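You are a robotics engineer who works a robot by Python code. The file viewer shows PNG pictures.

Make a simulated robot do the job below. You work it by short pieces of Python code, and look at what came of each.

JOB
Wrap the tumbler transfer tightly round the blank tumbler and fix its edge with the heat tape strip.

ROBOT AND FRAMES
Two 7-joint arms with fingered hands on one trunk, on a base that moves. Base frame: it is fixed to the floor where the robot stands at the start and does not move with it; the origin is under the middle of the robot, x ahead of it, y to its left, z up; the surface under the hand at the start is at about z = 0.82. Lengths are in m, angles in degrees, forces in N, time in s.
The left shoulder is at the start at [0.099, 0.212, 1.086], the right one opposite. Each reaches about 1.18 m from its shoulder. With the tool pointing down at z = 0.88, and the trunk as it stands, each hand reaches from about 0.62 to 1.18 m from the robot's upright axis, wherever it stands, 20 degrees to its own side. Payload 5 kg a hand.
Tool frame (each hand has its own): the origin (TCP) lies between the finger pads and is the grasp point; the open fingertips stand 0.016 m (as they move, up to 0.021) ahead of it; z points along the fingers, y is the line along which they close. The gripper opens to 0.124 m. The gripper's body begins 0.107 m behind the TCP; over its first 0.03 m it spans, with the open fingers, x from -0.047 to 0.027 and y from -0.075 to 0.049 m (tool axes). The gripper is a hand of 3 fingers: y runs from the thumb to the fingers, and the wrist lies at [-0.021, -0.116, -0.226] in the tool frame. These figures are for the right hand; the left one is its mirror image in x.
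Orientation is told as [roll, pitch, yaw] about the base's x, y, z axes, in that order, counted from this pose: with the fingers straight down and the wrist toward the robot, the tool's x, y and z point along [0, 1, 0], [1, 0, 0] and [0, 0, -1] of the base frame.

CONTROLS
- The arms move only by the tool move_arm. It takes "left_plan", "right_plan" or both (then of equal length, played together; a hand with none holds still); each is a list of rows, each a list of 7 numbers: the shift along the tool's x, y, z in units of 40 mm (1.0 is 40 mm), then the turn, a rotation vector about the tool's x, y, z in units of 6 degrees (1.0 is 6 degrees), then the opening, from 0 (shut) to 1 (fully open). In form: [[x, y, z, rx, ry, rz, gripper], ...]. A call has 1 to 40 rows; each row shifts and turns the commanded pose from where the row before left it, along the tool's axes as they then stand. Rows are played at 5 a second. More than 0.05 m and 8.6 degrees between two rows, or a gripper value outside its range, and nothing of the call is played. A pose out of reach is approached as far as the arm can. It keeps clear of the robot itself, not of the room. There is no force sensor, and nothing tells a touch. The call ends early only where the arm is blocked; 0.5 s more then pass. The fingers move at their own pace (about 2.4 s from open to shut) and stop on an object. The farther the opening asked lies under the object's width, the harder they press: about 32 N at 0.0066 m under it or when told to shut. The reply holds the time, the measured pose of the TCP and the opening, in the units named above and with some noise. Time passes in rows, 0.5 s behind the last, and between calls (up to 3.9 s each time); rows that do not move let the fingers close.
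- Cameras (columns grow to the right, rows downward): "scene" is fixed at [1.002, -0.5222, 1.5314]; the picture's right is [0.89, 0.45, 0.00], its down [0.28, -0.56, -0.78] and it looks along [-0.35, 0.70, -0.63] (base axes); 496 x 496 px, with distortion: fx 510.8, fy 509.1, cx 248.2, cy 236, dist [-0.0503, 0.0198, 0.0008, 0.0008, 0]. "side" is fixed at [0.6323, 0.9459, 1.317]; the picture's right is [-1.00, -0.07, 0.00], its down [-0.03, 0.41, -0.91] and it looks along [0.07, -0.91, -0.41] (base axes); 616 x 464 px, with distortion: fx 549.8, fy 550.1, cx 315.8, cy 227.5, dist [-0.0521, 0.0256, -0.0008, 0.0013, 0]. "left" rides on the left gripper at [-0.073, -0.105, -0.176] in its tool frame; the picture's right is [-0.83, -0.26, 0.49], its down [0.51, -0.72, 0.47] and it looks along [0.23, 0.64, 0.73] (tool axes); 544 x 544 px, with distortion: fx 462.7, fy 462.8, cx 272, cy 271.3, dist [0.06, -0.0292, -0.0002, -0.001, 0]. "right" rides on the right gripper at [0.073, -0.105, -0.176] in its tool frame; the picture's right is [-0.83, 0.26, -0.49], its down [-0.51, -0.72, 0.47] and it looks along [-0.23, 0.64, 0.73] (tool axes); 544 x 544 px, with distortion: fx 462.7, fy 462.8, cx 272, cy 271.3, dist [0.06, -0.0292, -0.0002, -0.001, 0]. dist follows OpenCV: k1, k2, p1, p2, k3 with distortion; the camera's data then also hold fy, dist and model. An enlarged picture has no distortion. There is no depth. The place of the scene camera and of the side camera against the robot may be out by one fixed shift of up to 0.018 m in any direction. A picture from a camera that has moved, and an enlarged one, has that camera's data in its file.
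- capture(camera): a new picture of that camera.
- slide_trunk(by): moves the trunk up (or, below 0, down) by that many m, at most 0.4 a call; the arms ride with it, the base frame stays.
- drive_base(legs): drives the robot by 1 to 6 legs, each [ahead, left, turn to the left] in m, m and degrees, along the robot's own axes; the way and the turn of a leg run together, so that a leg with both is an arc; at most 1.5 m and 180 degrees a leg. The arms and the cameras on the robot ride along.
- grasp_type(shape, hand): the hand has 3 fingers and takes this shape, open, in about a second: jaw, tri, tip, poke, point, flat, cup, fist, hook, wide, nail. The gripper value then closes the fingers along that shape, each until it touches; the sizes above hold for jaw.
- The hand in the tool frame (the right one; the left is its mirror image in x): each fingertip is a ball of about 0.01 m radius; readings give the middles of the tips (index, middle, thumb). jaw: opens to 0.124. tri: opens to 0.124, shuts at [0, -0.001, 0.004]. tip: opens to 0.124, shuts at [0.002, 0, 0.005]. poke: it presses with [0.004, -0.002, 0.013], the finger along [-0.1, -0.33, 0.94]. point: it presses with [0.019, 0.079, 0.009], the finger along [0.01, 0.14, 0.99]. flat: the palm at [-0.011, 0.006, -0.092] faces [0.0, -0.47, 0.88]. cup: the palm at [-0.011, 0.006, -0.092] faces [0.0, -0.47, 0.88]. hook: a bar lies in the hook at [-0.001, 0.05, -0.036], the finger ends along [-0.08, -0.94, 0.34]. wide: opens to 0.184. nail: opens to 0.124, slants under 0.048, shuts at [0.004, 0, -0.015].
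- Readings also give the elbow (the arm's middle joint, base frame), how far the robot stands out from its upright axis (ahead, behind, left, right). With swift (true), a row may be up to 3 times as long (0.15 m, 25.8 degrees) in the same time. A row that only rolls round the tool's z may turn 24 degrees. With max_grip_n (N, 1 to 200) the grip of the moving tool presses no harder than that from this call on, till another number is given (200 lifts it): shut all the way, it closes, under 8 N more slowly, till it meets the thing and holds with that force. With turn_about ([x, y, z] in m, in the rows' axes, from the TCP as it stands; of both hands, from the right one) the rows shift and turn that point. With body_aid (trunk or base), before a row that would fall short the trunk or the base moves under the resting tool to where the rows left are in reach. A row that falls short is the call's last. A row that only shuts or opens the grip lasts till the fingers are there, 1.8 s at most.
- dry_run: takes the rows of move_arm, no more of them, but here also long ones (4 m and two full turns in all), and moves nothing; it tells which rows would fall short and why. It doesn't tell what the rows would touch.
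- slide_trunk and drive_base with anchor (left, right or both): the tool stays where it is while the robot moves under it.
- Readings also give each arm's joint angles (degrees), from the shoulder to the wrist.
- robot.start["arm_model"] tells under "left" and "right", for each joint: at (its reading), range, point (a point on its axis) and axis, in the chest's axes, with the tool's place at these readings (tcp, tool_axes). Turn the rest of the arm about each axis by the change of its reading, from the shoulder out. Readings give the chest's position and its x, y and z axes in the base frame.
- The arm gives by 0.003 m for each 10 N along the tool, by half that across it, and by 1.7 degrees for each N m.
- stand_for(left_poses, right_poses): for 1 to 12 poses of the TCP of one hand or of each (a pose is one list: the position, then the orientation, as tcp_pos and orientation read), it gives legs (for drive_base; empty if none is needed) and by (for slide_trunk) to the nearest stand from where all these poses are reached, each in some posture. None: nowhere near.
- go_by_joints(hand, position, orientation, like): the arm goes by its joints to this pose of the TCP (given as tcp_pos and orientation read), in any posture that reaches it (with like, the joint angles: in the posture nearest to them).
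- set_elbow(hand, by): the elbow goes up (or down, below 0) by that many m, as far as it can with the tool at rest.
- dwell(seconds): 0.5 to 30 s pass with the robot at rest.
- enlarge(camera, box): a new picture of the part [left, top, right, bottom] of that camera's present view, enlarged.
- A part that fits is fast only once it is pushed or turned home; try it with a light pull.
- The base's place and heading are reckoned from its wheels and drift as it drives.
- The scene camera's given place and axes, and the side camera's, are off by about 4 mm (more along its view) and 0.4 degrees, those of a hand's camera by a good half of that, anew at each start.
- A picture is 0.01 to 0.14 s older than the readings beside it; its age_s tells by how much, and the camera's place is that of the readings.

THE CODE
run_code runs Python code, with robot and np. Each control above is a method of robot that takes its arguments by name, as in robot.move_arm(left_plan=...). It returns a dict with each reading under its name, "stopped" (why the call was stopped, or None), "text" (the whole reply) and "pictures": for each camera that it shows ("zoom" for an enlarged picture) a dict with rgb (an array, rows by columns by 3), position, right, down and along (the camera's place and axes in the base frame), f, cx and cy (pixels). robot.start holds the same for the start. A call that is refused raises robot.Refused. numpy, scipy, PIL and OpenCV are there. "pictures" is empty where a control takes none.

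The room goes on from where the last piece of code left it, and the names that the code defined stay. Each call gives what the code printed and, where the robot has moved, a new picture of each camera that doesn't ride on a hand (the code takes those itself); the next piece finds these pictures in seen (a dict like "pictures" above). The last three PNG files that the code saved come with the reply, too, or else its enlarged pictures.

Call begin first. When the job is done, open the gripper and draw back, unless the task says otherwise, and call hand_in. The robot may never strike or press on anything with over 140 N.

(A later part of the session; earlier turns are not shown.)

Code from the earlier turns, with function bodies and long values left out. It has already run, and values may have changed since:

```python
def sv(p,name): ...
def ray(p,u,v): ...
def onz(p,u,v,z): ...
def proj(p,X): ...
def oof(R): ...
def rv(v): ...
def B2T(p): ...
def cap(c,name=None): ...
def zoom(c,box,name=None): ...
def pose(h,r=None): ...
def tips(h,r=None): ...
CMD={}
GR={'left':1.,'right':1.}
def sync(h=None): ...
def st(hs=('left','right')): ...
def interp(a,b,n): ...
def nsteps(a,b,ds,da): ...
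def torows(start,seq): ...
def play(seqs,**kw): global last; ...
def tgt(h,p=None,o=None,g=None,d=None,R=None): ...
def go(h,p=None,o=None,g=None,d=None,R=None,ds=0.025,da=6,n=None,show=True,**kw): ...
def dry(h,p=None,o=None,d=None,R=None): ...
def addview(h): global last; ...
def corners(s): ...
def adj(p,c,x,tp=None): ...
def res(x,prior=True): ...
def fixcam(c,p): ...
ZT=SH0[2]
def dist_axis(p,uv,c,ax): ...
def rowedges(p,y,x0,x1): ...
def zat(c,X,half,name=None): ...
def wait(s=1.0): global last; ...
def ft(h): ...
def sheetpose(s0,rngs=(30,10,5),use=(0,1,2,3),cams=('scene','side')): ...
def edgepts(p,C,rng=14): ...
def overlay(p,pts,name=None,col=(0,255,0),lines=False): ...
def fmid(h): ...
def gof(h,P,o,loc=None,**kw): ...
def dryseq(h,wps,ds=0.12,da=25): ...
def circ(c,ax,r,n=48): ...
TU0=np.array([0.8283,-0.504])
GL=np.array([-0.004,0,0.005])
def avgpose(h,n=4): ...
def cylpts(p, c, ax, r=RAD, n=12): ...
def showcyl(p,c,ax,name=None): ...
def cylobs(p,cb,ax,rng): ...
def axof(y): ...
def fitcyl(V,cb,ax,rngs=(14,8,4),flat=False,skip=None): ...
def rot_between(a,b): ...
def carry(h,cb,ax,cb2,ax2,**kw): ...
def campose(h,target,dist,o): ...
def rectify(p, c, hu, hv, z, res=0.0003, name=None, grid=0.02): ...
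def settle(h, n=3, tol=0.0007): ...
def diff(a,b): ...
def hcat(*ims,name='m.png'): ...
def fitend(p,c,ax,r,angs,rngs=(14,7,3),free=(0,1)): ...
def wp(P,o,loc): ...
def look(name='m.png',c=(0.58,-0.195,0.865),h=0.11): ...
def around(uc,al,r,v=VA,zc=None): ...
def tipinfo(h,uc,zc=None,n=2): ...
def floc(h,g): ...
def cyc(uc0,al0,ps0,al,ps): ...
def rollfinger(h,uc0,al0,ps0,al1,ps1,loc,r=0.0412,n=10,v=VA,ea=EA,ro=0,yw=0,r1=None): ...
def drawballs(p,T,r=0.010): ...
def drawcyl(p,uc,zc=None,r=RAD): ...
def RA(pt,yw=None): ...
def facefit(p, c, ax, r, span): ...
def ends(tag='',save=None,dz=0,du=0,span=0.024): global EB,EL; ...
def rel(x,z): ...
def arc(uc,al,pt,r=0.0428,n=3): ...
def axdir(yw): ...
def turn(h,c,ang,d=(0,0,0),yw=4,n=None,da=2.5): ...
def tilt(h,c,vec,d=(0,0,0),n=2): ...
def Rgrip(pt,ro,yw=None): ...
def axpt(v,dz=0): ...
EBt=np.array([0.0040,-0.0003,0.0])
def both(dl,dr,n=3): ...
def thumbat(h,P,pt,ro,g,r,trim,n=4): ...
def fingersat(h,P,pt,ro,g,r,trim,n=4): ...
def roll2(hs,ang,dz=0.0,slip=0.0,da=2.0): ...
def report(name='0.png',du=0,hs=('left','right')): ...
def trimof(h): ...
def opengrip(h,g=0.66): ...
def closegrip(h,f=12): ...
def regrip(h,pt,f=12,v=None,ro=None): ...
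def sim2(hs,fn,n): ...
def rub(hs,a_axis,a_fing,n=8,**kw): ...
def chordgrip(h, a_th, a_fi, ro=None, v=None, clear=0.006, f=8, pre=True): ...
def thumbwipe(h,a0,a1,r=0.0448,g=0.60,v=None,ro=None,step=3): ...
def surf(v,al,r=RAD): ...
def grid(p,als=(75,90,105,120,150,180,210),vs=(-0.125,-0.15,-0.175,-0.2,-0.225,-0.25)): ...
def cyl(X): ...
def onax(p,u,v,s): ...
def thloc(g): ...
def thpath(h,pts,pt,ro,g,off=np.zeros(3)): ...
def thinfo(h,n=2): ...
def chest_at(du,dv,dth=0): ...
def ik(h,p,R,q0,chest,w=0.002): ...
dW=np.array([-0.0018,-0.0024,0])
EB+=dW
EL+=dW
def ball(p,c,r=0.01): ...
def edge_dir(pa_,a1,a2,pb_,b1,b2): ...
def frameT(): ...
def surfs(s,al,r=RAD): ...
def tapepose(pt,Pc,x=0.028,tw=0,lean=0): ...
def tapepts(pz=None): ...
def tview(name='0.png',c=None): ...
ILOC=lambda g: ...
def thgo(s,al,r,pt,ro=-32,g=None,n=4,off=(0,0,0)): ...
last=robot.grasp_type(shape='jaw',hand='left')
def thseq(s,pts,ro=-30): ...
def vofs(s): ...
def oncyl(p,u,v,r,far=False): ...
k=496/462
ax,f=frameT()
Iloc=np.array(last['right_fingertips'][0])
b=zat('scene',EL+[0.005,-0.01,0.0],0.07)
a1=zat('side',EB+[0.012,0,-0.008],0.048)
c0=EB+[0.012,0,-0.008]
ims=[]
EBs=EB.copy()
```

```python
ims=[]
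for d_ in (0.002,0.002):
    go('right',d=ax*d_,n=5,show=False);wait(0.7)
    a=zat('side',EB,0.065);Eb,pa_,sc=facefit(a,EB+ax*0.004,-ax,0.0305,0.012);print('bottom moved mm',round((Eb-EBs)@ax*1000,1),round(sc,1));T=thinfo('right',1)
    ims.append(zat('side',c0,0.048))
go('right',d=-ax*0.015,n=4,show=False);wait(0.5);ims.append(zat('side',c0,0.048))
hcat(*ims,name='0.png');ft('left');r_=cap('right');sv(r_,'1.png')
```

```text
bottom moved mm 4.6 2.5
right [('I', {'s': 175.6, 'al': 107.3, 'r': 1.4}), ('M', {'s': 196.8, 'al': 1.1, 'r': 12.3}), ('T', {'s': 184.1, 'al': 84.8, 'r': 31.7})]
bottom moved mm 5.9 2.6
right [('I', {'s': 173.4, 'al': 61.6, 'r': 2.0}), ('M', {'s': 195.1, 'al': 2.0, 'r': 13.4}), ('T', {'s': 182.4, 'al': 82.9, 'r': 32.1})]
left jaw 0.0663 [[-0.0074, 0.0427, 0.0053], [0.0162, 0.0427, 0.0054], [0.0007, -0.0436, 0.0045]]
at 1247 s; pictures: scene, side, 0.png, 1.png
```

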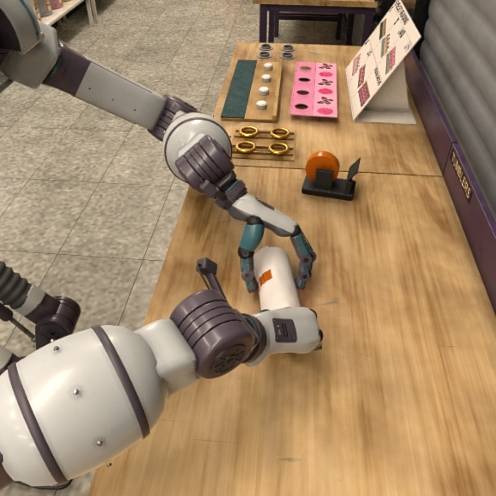

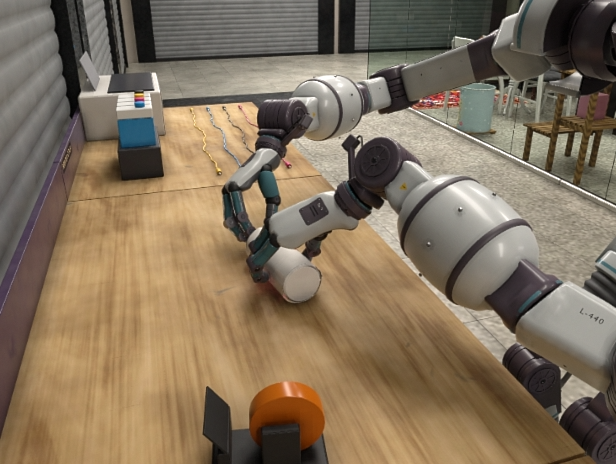

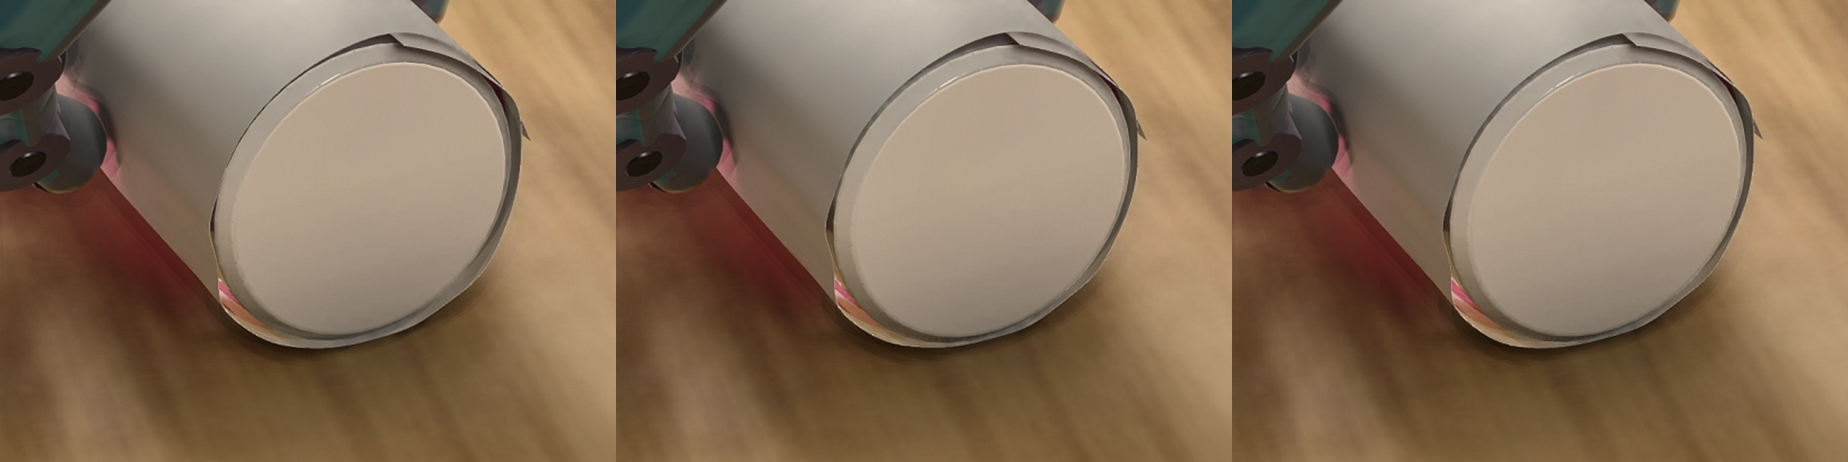

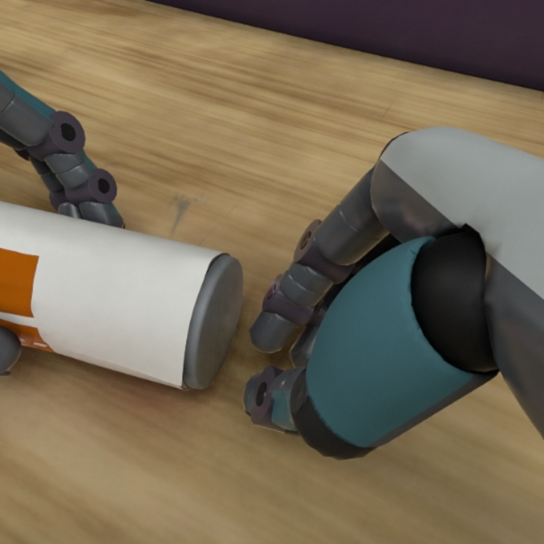

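```python
go('right',d=-ax*0.015+[0,0,0.06],n=5,show=False)
EB+=ax*0.0055;EL+=ax*0.0055;ends(save='0.png');ax,f=frameT();YT=np.degrees(np.arctan2(f[1],f[0]))
print(GL,TU0);TU=np.array([TU0[0]+dW[0],TU0[1]+dW[1]])
ch=chest_at(0,0)
for yw in (11,0,-10,20):
    q=np.array(last['right_joint angles']);print('yaw',yw)
    G0=surfs(0.105,0,0)
    wp=[(G0,Rgrip(0,45)),(G0+[0,0,0.11],Rgrip(0,45))]+[(G0+[0,0,0.11]+(np.r_[TU,G0[2]]-G0)*t,Rgrip(0,45-90*t,YT+(yw-YT)*t)) for t in (0.33,0.66,1)]+[(np.r_[TU,ZT+0.105],Rgrip(0,-45,yw))]
    for P,R in wp:
        q,e,a_,m=ik('right',P-R@GL,R,q,ch);print('   ',np.round(q),round(e,1),round(a_,1),round(m))
```

```text
bottom [ 0.7173 -0.1052] lid [ 0.7746 -0.2639] yaw 19.85 scores 2.6 -0.9
[-0.004  0.     0.005] [ 0.8283 -0.504 ]
yaw 11
    [  68.   51.  -46.  102.  -89.   47. -158.] 0.0 0.0 14
    [  75.   53.  -44.  107.  -89.   54. -149.] 0.0 0.0 23
    [  87.   59.  -53.  110. -108.   64. -147.] 0.0 0.0 25
    [ 100.   61.  -70.  112. -129.   73. -148.] 0.0 0.0 24
    [ 116.   61.  -96.  111. -151.   80. -147.] 0.0 0.0 13
    [ 121.   59. -107.  110. -152.   76. -141.] 0.0 0.0 12
yaw 0
    [  68.   51.  -46.  102.  -89.   47. -158.] 0.0 0.0 14
    [  75.   53.  -44.  107.  -89.   54. -149.] 0.0 0.0 23
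    [  86.   58.  -53.  111. -111.   65. -142.] 0.0 0.0 30
    [ 100.   60.  -69.  112. -132.   78. -140.] 0.0 0.0 32
    [ 119.   56.  -99.  107. -148.   88. -139.] 0.0 0.0 16
    [ 124.   54. -110.  106. -148.   84. -133.] 0.0 0.0 16
yaw -10
    [  68.   51.  -46.  102.  -89.   47. -158.] 0.0 0.0 14
    [  75.   53.  -44.  107.  -89.   54. -149.] 0.0 0.0 23
    [  86.   58.  -52.  112. -114.   66. -138.] 0.0 0.0 32
    [ 101.   58.  -70.  112. -134.   83. -134.] 0.0 0.0 30
    [ 121.   52. -102.  103. -145.   95. -133.] 0.0 0.0 19
    [ 125.   50. -112.  102. -143.   91. -126.] 0.0 0.0 21
yaw 20
    [  68.   51.  -46.  102.  -89.   47. -158.] 0.0 0.0 14
    [  75.   53.  -44.  107.  -89.   54. -149.] 0.0 0.0 23
    [  88.   58.  -54.  109. -105.   64. -151.] 0.0 0.0 21
    [ 101.   62.  -71.  112. -125.   69. -154.] 0.0 0.0 18
    [ 115.   64.  -95.  113. -151.   71. -154.] 0.0 0.0 13
    [ 120.   63. -105.  112. -153.   68. -147.] 0.0 0.0 11
at 1248 s; pictures: scene, side, 0.png
```

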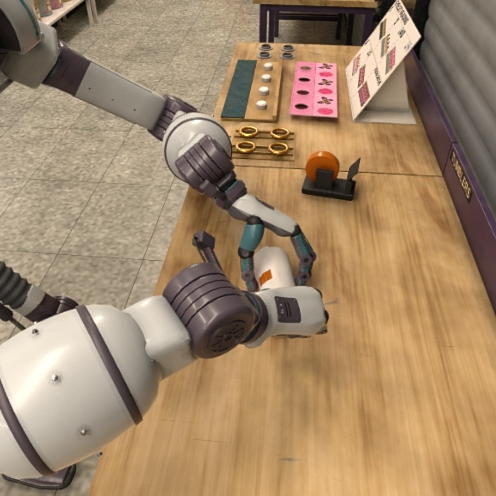

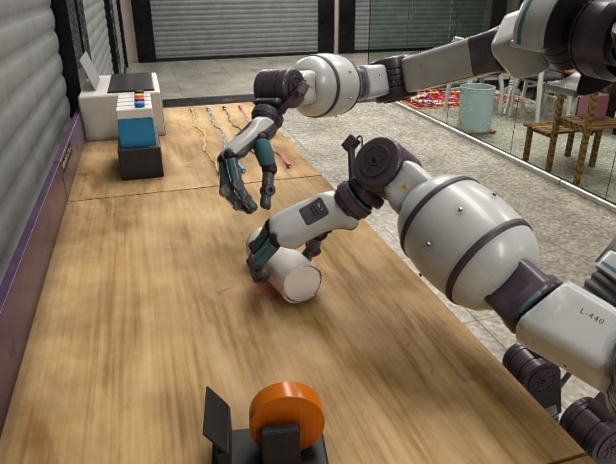

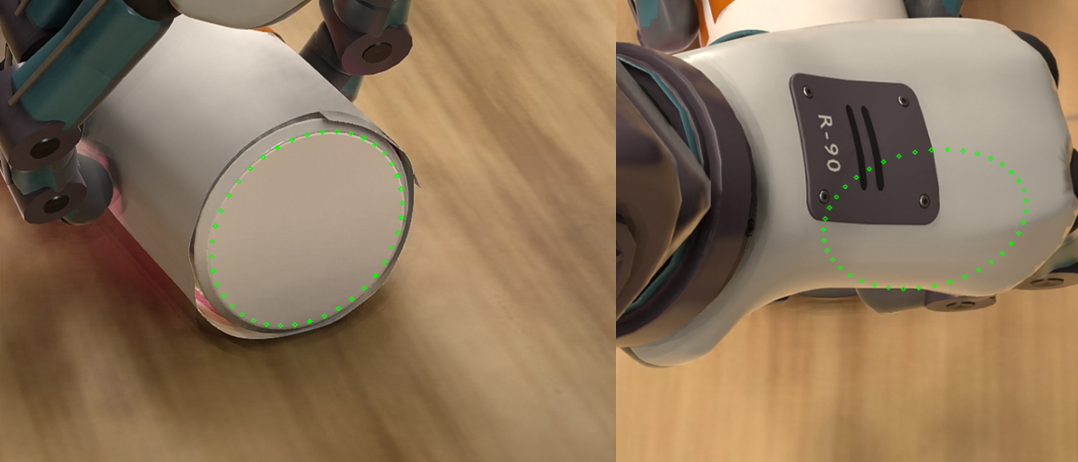

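```python
YT=11.5;EL=EB-0.1685*np.array([-np.sin(np.radians(YT)),np.cos(np.radians(YT)),0]);ax,f=frameT()
opengrip('left',0.72);wait(0.5)
go('left',d=[0,0.02,0.07],n=6,show=False)
go('left',p=[0.66,0.10,1.05],R=Rgrip(5,-30,5),g=0.8,ds=0.02,show=False)
gof('right',surfs(0.125,0,0)+[0,0,0.085]+EBt,Rgrip(0,15),GL,g=0.78,ds=0.012,da=4,show=False);wait(1.0)
ends(save='0.png');r_=cap('right');sv(grid(r_,vs=(-0.115,-0.15,-0.19,-0.23,-0.265)),'1.png')
```

```text
bottom [ 0.7169 -0.1052] lid [ 0.7505 -0.2699] yaw 11.53 scores 2.9 2.6
at 1259 s; pictures: scene, side, 0.png, 1.png
```

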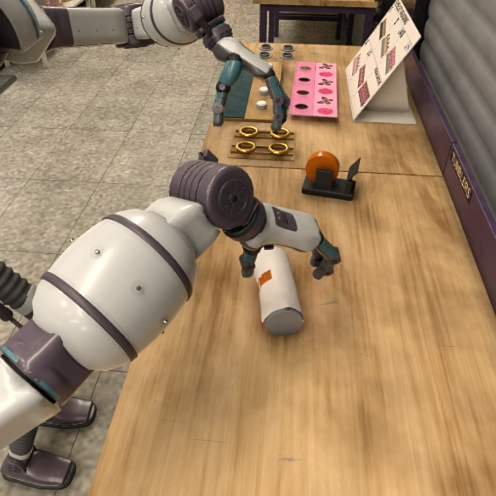

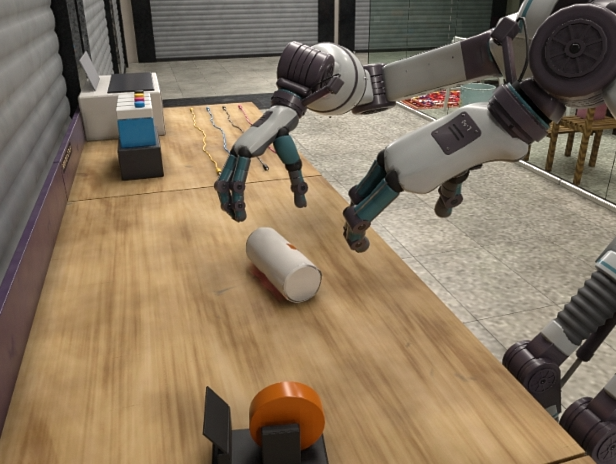

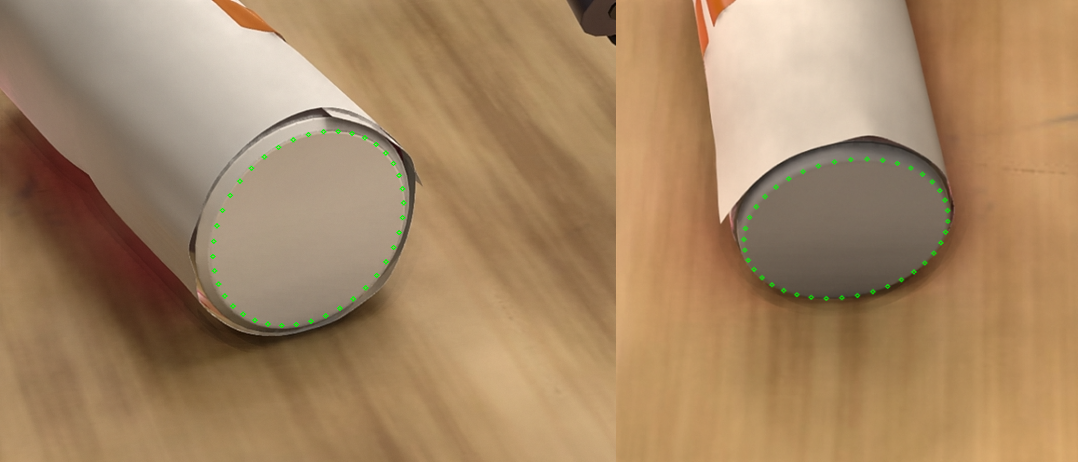

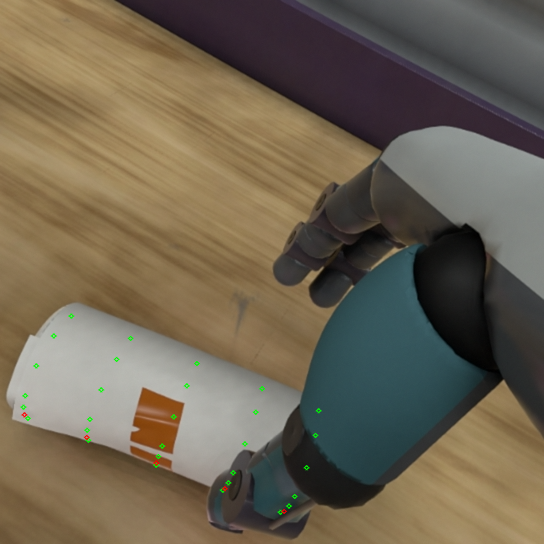

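```python
YT=11.5;SG=0.110;Rl=Rgrip(8,45);G0=surfs(SG,0,0)
gof('right',G0+[0,0,0.055]-ax*0.01+EBt,Rl,GL,g=0.72,ds=0.012,da=4,show=False)
gof('right',G0+[0,0,0.0005]+EBt,Rl,GL,ds=0.006,show=False)
p,R=avgpose('right',3);e=p+R@GL-(G0+[0,0,0.0005]);print('err',e*1000);go('right',d=-0.9*e,show=False)
for k_ in (0.66,0.60,0.56,0.53): go('right',g=k_,show=False,max_grip_n=12)
go('right',g=0.47,show=False);wait(0.5);go('right',g=0.47,max_grip_n=22,show=False);wait(0.5);ft('right');T=thinfo('right',2);ends()
pg=avgpose('right',2);LB=pg[1].T@(EB-pg[0]);LL=pg[1].T@(EL-pg[0]);print(LB,LL)
go('right',d=[0,0,0.02],n=6,show=False);wait(1.0)
def tumb():
    p,R=pose('right');return p+R@LB,p+R@LL
def outline(p_,B,L):
    return overlay(overlay(p_,circ(B,L-B,0.0305,36)),circ(L,L-B,0.0318,36))
B,L=tumb();a=zat('side',(B+L)/2,0.085);b=zat('scene',(B+L)/2,0.11);hcat(outline(a,B,L),outline(b,B,L),name='0.png')
```

```text
err [2.5814 0.423  0.5953]
right jaw 0.0649 [[0.0077, 0.0421, 0.0051], [-0.0155, 0.0415, 0.0051], [0.0008, -0.0441, 0.0038]]
right [('I', {'s': 102.6, 'al': 267.8, 'r': 42.9}), ('M', {'s': 119.0, 'al': 290.0, 'r': 42.4}), ('T', {'s': 108.1, 'al': 103.3, 'r': 44.2})]
 bottom [ 0.7153 -0.1056] lid [ 0.7517 -0.2695] yaw 12.52 scores 3.0 -1.8
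[ 0.0743 -0.0022  0.0833] [-0.044   0.0014 -0.0358]
at 1277 s; pictures: scene, side, 0.png
```

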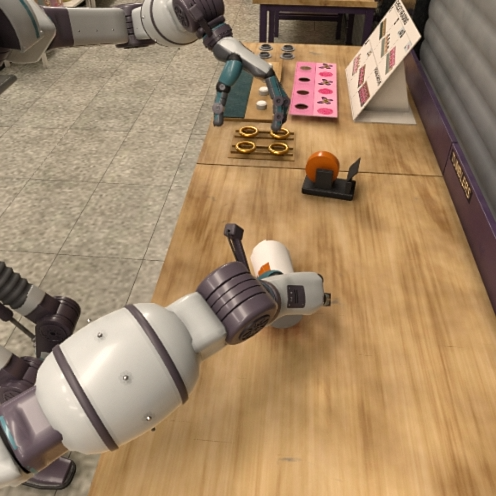

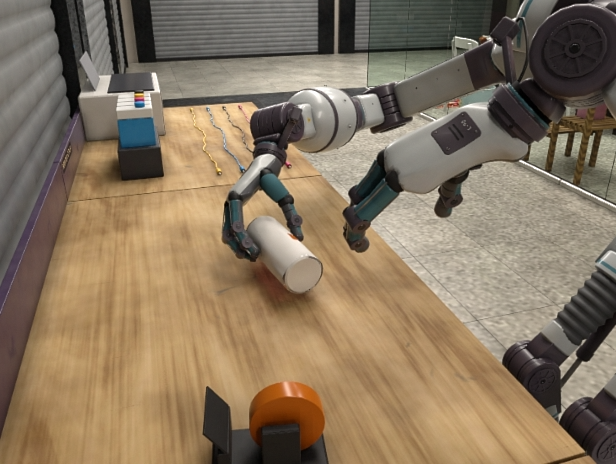

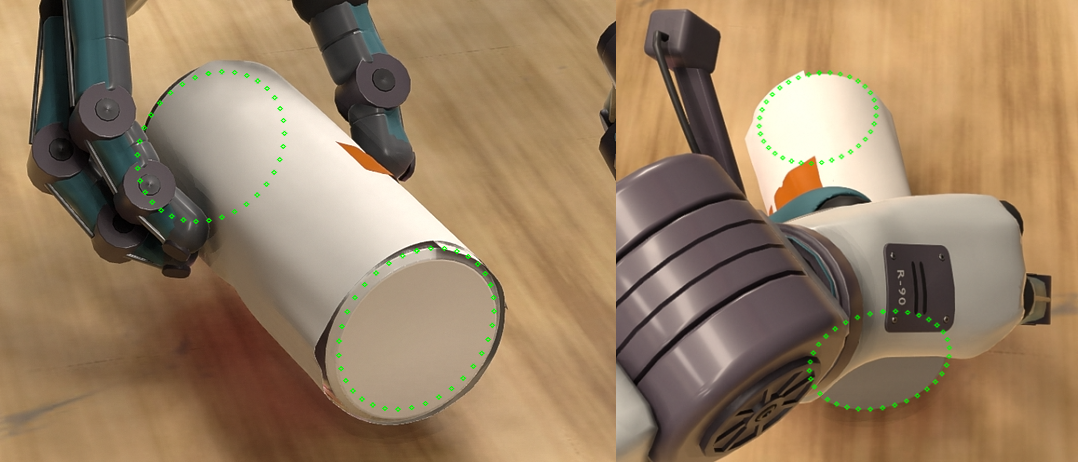

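```python
p,R=CMD['right'];Gp=p+R@GL;Gt=np.r_[TU+EBt[:2],ZT+SG+0.030]
seq=[];ch=chest_at(0,0);q=np.array(last['right_joint angles']);mm=[]
for t in np.linspace(0,1,7)[1:]: seq.append((Gp+[0,0,(Gt[2]-Gp[2])*t]-R@GL,R,GR['right']))
for t in np.linspace(0,1,29)[1:]:
    s_=t*t*(3-2*t);Rt=rv([0,0,-12*s_])@rv(f*(-88*s_))@R;P=np.r_[Gp[:2]+(Gt[:2]-Gp[:2])*s_,Gt[2]];seq.append((P-Rt@GL,Rt,GR['right']))
for P,Rt,g in seq[::3]+seq[-1:]:
    q,e,a_,m=ik('right',P,Rt,q,ch);mm.append((round(e,1),round(m)))
print(mm,np.round(oof(seq[-1][1]),1),seq[-1][0]+seq[-1][1]@LB-[0,0,ZT],seq[-1][1]@(LL-LB))
assert (seq[-1][1]@(LL-LB))[2]>0.16 and min(m for e,m in mm)>5
play({'right':seq});wait(1.0);st(['right']);ft('right')
B,L=tumb();print(B,L);a=zat('side',(B+L)/2,0.11);b=zat('scene',(B+L)/2,0.11);hcat(outline(a,B,L),outline(b,B,L),name='0.png')
```

```text
[(np.float64(0.0), 35), (np.float64(0.0), 34), (np.float64(0.0), 34), (np.float64(0.0), 33), (np.float64(0.0), 33), (np.float64(0.0), 33), (np.float64(0.0), 33), (np.float64(0.0), 34), (np.float64(0.0), 30), (np.float64(0.0), 28), (np.float64(0.0), 25), (np.float64(0.0), 25), (np.float64(0.0), 25)] [-43.    0.3  -8.5] [ 0.8284 -0.5025  0.0294] [ 0.0035 -0.0059  0.1678]
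right p [ 0.8282 -0.5003  0.9614] o [-42.8   0.5  -8.2] gap 0.064 err mm [-3.2  0.1 -1.2] deg [0.2 0.2 0.3] q [108.6, 53.4, -84.9, 103.5, -150.1, 97.0, -140.1]
right jaw 0.064 [[0.0094, 0.0422, 0.0055], [-0.0155, 0.0415, 0.0051], [0.0008, -0.0441, 0.0038]]
[ 0.8248 -0.5019  0.8498] [ 0.8289 -0.5085  1.0176]
at 1286 s; pictures: scene, side, 0.png
```

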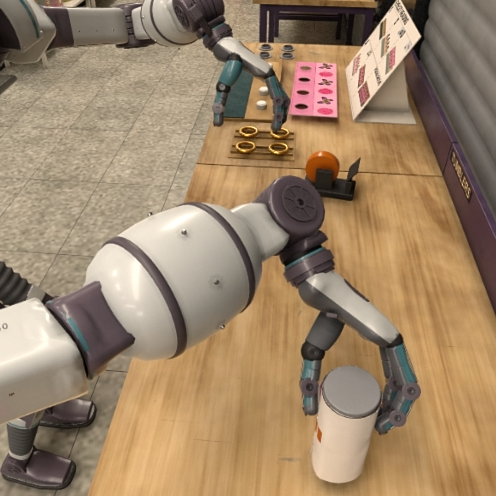

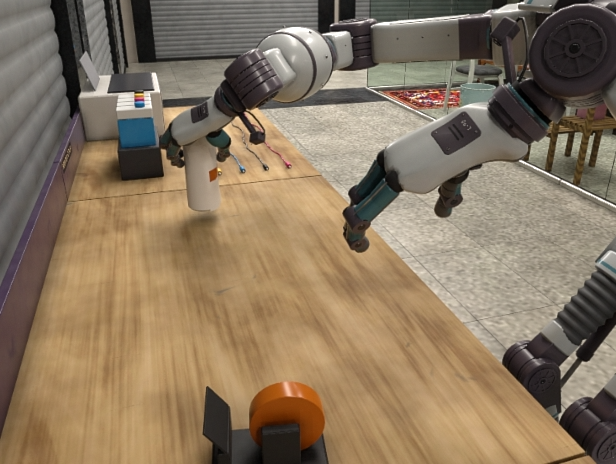

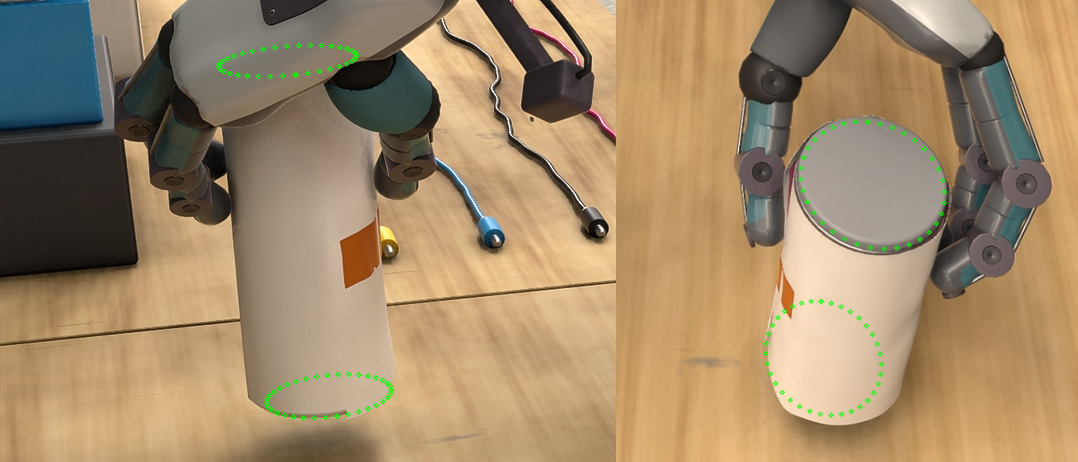

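```python
go('right',d=[0,0,-0.024],n=10,show=False);p,R=avgpose('right',2);B=p+R@LB;print('bottom height mm',(B[2]-ZT)*1000)
Bc=np.array([0.8285,-0.506,ZT])
a=zat('side',Bc+[0,0,0.02],0.045);b=zat('scene',Bc+[0,0,0.01],0.055);hcat(overlay(a,circ(Bc,[0,0,1],0.0333,36)),overlay(b,circ(Bc,[0,0,1],0.0333,36)),name='0.png')
r_=cap('right');sv(r_,'1.png')
```

```text
bottom height mm 5.5568083210345565
at 1289 s; pictures: scene, side, 0.png, 1.png
```

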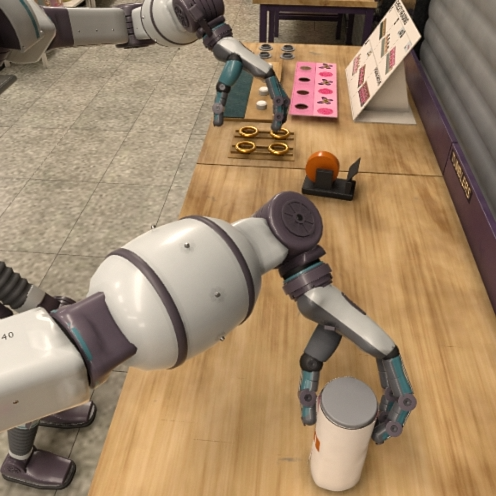

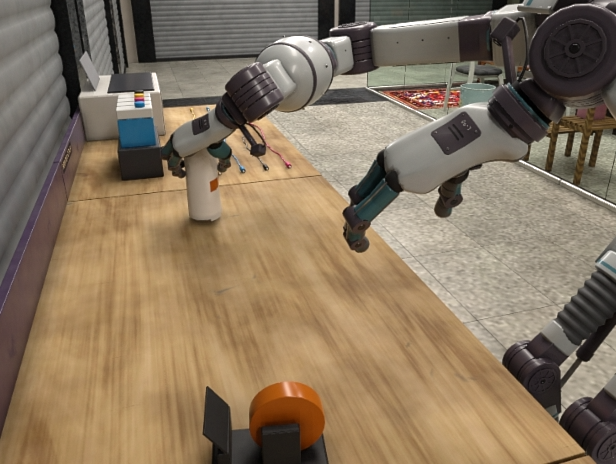

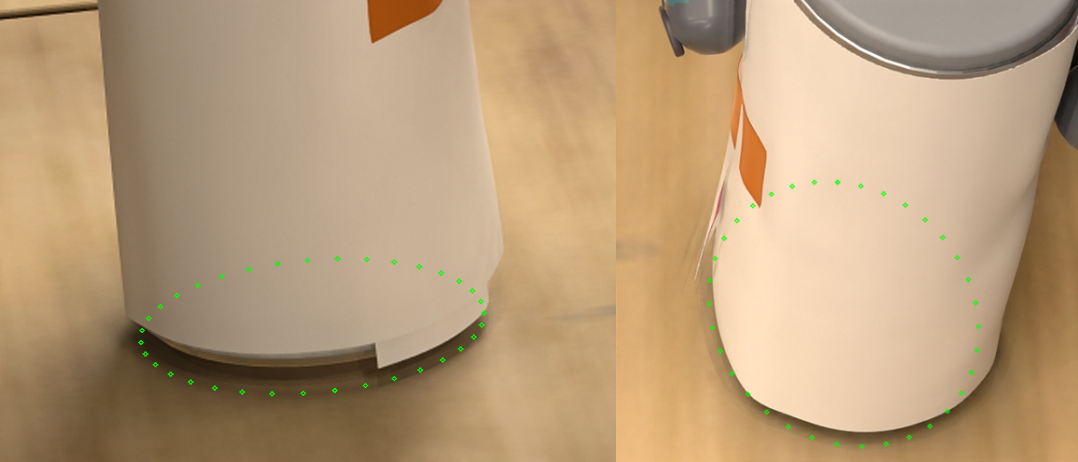

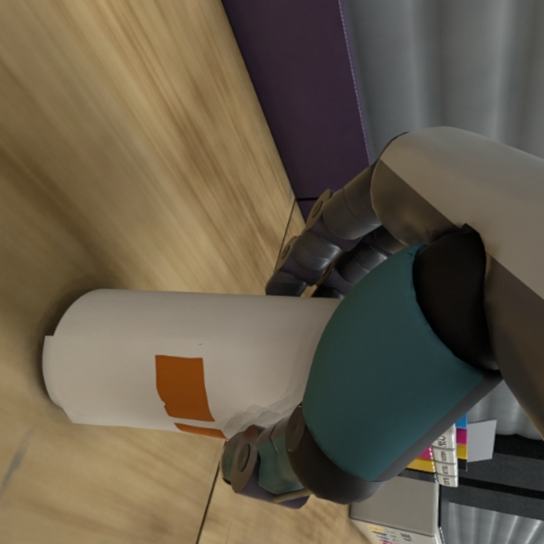

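```python
go('right',d=[0,0,-0.005],n=7,show=False);p,R=avgpose('right',2);print('bottom height mm',((p+R@LB)[2]-ZT)*1000)
a0=zat('side',Bc+[0,0,0.02],0.045)
for f_ in (10,4): go('right',g=0.47,max_grip_n=f_,show=False);wait(0.7)
for k_ in (0.53,0.57,0.62,0.70): go('right',g=k_,show=False)
go('right',g=0.9,show=False);wait(1.0);ft('right')
a=zat('side',Bc+[0,0,0.02],0.045);hcat(a0,a,name='0.png')
a=zat('side',Bc+[0,0,0.085],0.11);b=zat('scene',Bc+[0,0,0.085],0.1);hcat(a,b,name='1.png')
```

```text
bottom height mm 0.06209179170135748
right jaw 0.114 [[0.0078, 0.0665, 0.0053], [-0.0151, 0.0654, 0.0052], [-0.0006, -0.0663, 0.0041]]
at 1299 s; pictures: scene, side, 0.png, 1.png
```

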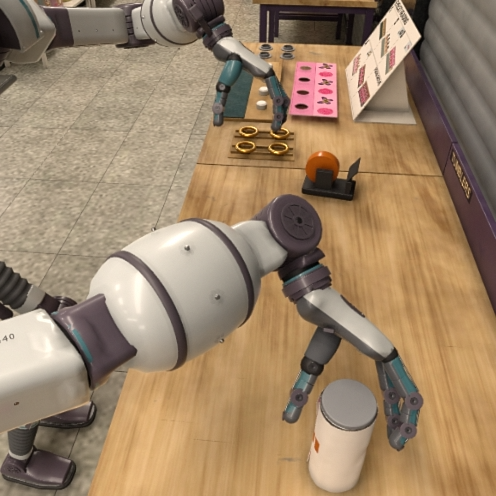

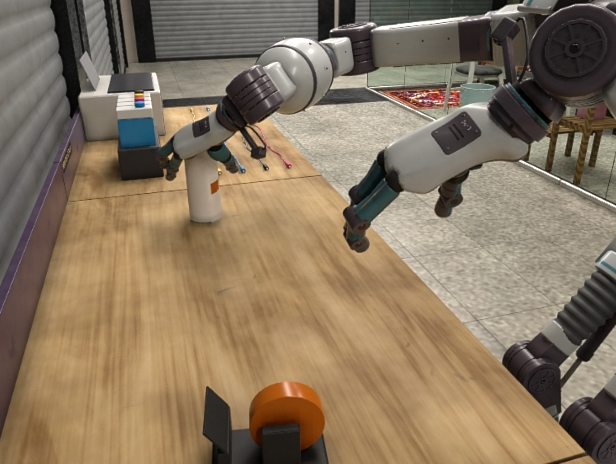

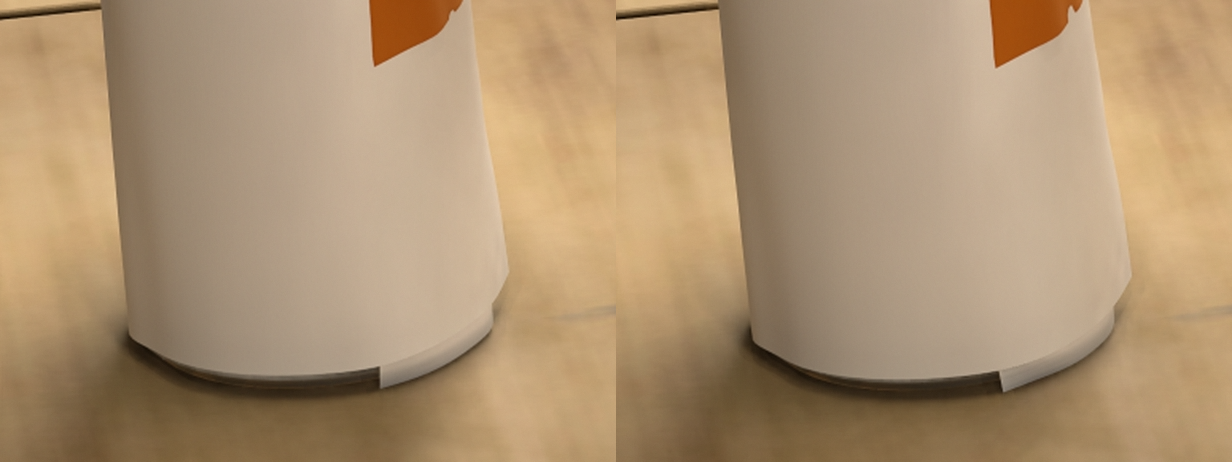

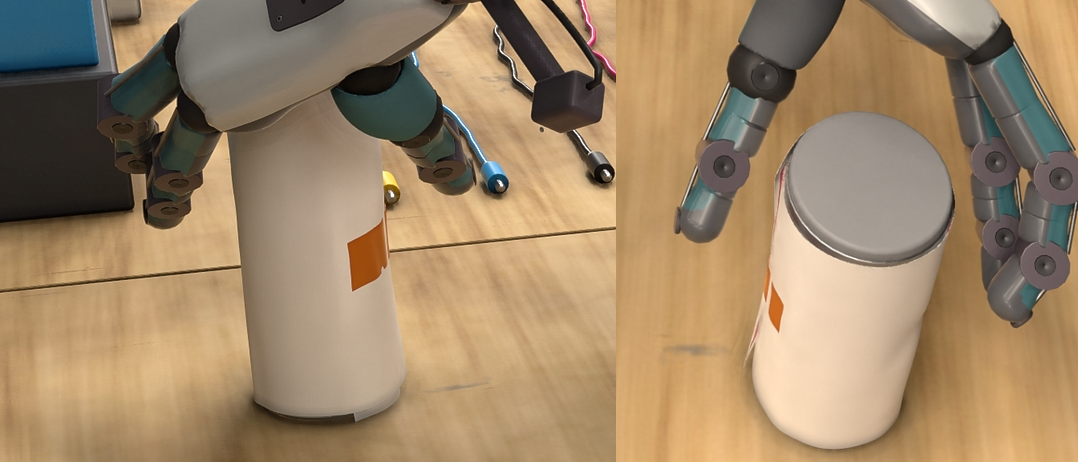

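```python
p,R=CMD['right']
go('right',d=-R[:,2]*0.10,ds=0.01,show=False)
go('right',d=[-0.06,0.03,0.0],ds=0.015,show=False)
dryseq('right',[(np.array([0.68,-0.44,0.97]),Rgrip(-35,0,5))])
go('right',p=[0.68,-0.44,0.97],R=Rgrip(-35,0,5),g=1.0,ds=0.015,da=4)
r0=cap('right');sv(r0,'0.png');print(proj(r0,[Bc,Bc+[0,0,0.169]]))
a=zat('side',Bc+[0,0,0.085],0.1);b=zat('scene',Bc+[0,0,0.085],0.085);hcat(a,b,name='1.png')
```

```text
[3] right hand would fall short: row 3 (row 3: joint 5 at its end (1 is at the shoulder); short by 0.024 m and 13.0 degrees; another posture of the arm reaches the last pose; with body_aid the robot looks for a place from which the rows are in reach)
right fingertips at the last pose, as now bent (base frame): [[0.839, -0.13, 1.003], [0.848, -0.153, 1.003], [0.743, -0.186, 0.928]]
right p [ 0.678  -0.4386  0.9686] o [  0.  -34.7   4.9] gap 0.1206 err mm [-2.   1.4 -1.4] deg [-0.   0.3 -0.1] q [15.6, 62.3, 7.4, 136.4, -159.9, 45.6, -133.0]
[[247.4654 448.9559]
 [363.8717 295.2655]]
at 1310 s; pictures: scene, side, 0.png, 1.png
```

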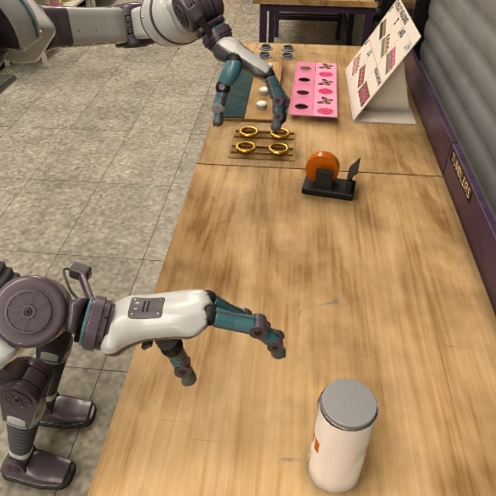

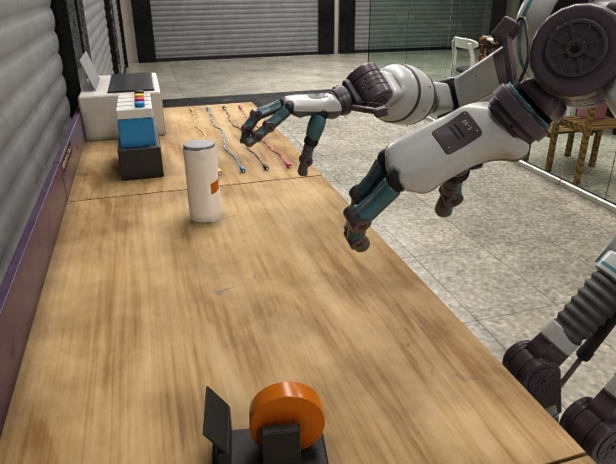

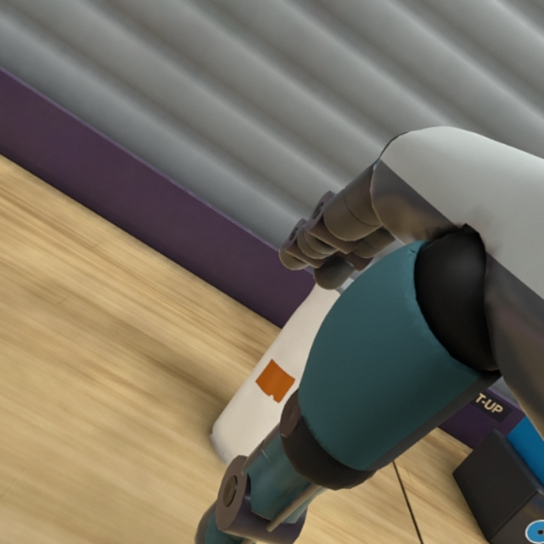

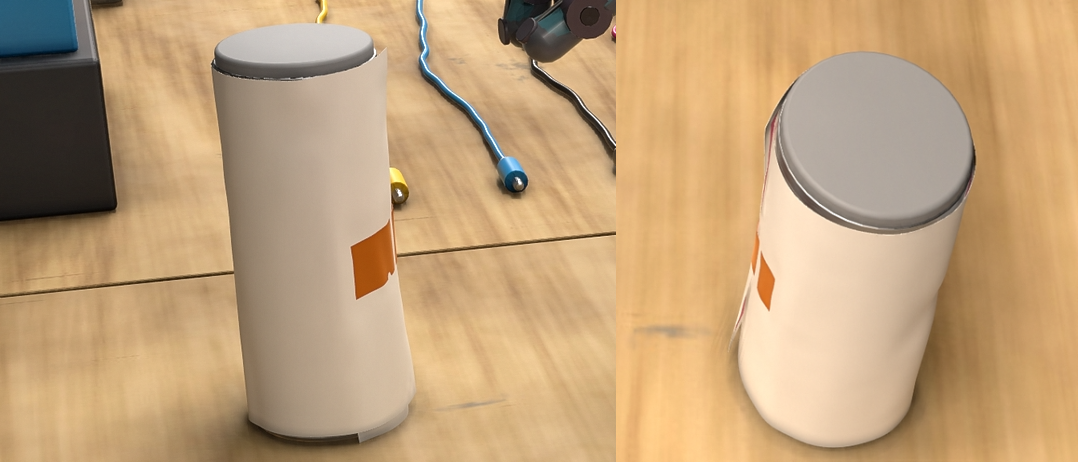

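```python
print('elbow',B2T(last['right_elbow']))
dryseq('right',[(np.array([0.67,-0.56,0.98]),Rgrip(-30,0,5))])
go('right',p=[0.67,-0.56,0.98],R=Rgrip(-30,0,5),ds=0.015,da=4);print('elbow',B2T(last['right_elbow']))
r0=cap('right');uv=proj(r0,[Bc+[0,0,0.085]])[0];print(uv)
box=[max(0,uv[0]-130),max(0,uv[1]-130),max(0,uv[0]-130)+260,max(0,uv[1]-130)+260]
z0=zoom('right',box);wait(30);z1=zoom('right',box);hcat(z0,z1,name='0.png')
a=zat('side',Bc+[0,0,0.085],0.1);b=zat('scene',Bc+[0,0,0.085],0.085);hcat(a,b,name='1.png')
```

```text
elbow [ 0.0944 -0.7175  0.9911]
[2] every row is in reach
right fingertips at the last pose, as now bent (base frame): [[0.878, -0.244, 1.011], [0.89, -0.264, 1.011], [0.77, -0.306, 0.942]]
right p [ 0.6693 -0.5593  0.9788] o [  0.3 -30.1   4.9] gap 0.1206 err mm [-0.7  0.7 -1.2] deg [ 0.3 -0.1  0.1] q [-7.1, 68.4, 33.9, 127.6, -136.4, 35.0, -146.9]
elbow [ 0.0433 -0.7435  1.0668]
[183.7991 290.2505]
at 1342 s; pictures: scene, side, 0.png, 1.png
```

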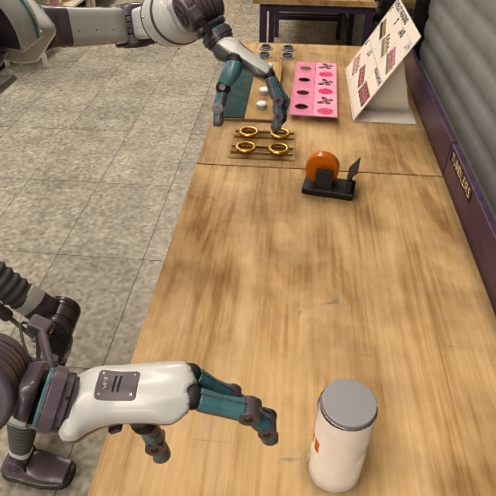

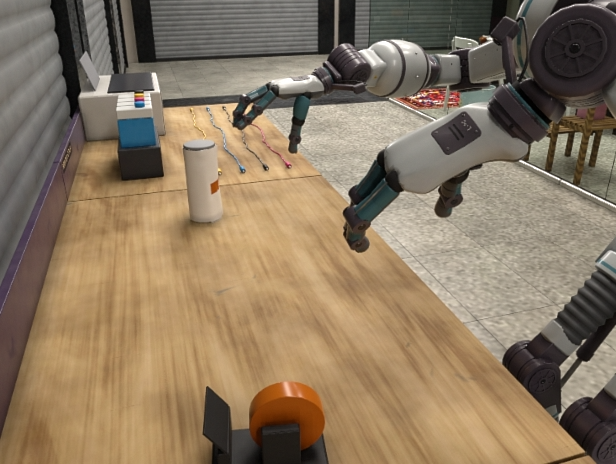

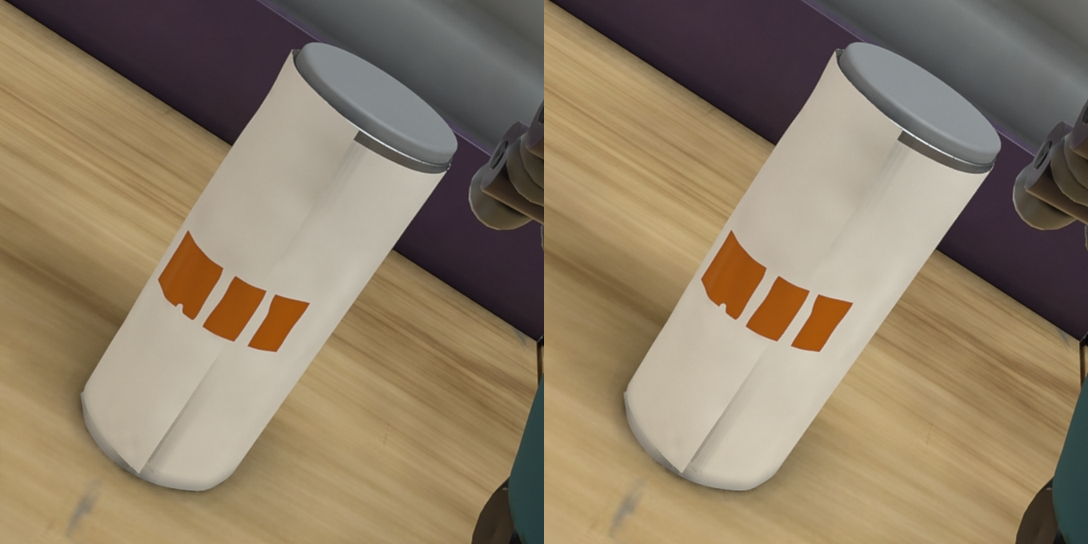

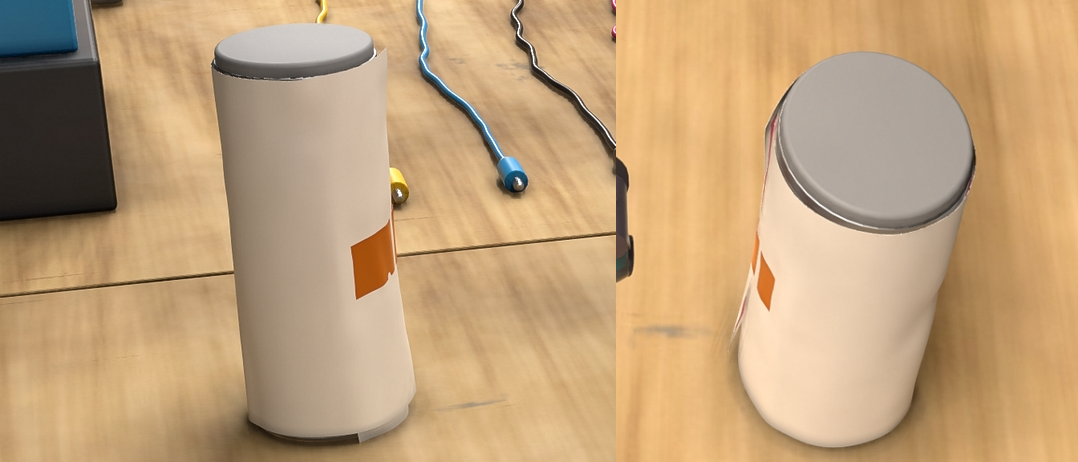

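```python
dryseq('right',[(np.array([0.66,-0.36,1.08]),Rgrip(-20,10,5))])
go('right',p=[0.66,-0.50,1.08],R=Rgrip(-25,5,5),ds=0.015,da=4,show=False)
go('right',p=[0.66,-0.36,1.08],R=Rgrip(-20,10,5),ds=0.015,da=4)
go('left',g=1.0,show=False);wait(2)
s_=cap('scene');d_=cap('side')
hcat(robot.start['pictures']['scene'],s_,name='0.png');hcat(robot.start['pictures']['side'],d_,name='1.png')
a=zat('side',Bc+[0,0,0.085],0.1);b=zat('scene',Bc+[0,0,0.085],0.085);hcat(a,b,name='2.png')
```

```text
[2] every row is in reach
right fingertips at the last pose, as now bent (base frame): [[0.799, -0.059, 1.101], [0.812, -0.079, 1.096], [0.683, -0.125, 1.053]]
right p [ 0.6592 -0.3575  1.0779] o [ 10.  -20.    5.2] gap 0.1206 err mm [-0.8  2.5 -2.1] deg [ 0.  -0.   0.2] q [-4.0, 98.6, 34.6, 138.6, -131.6, 45.0, -108.8]
at 1350 s; pictures: scene, side, 0.png, 1.png, 2.png
```

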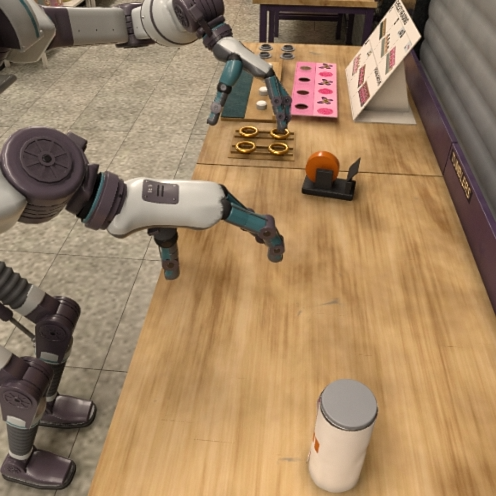

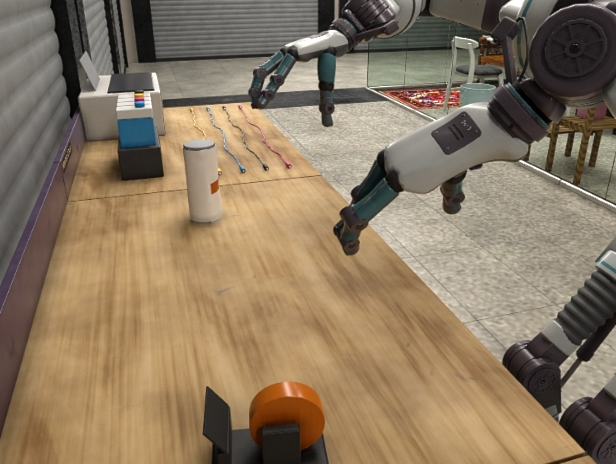

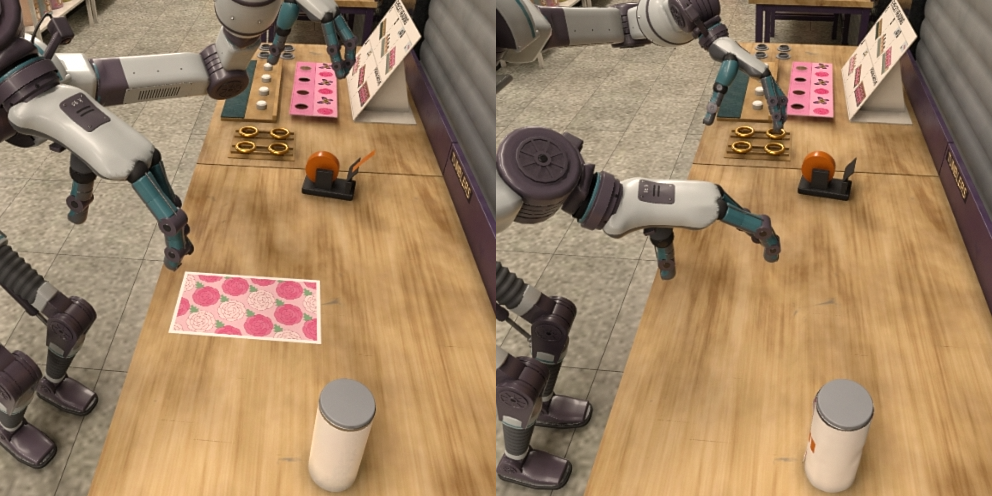

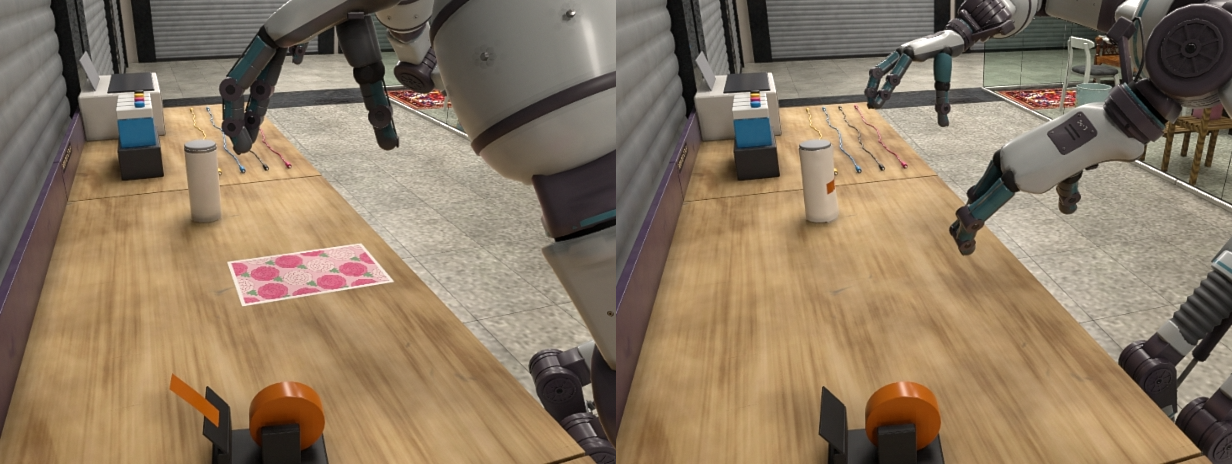

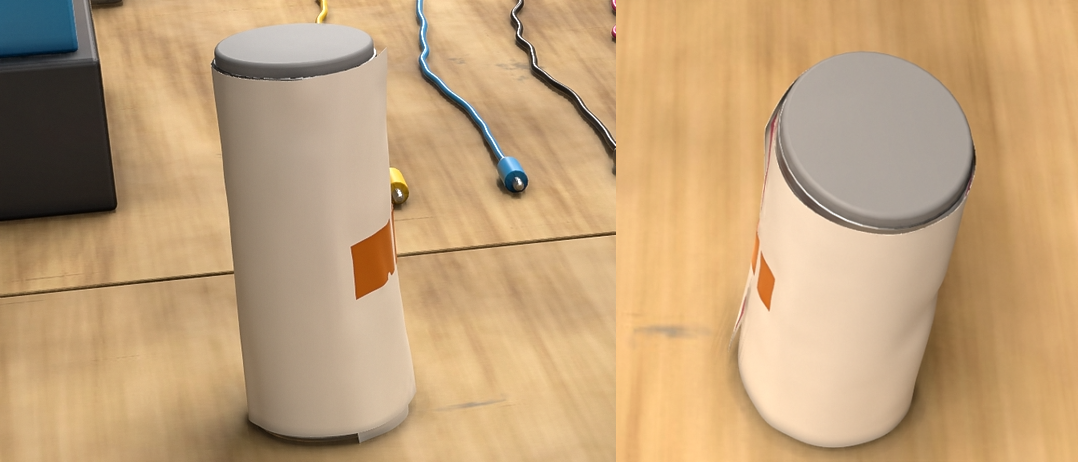

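Request:
hand_in()

```text
Handed in.
```

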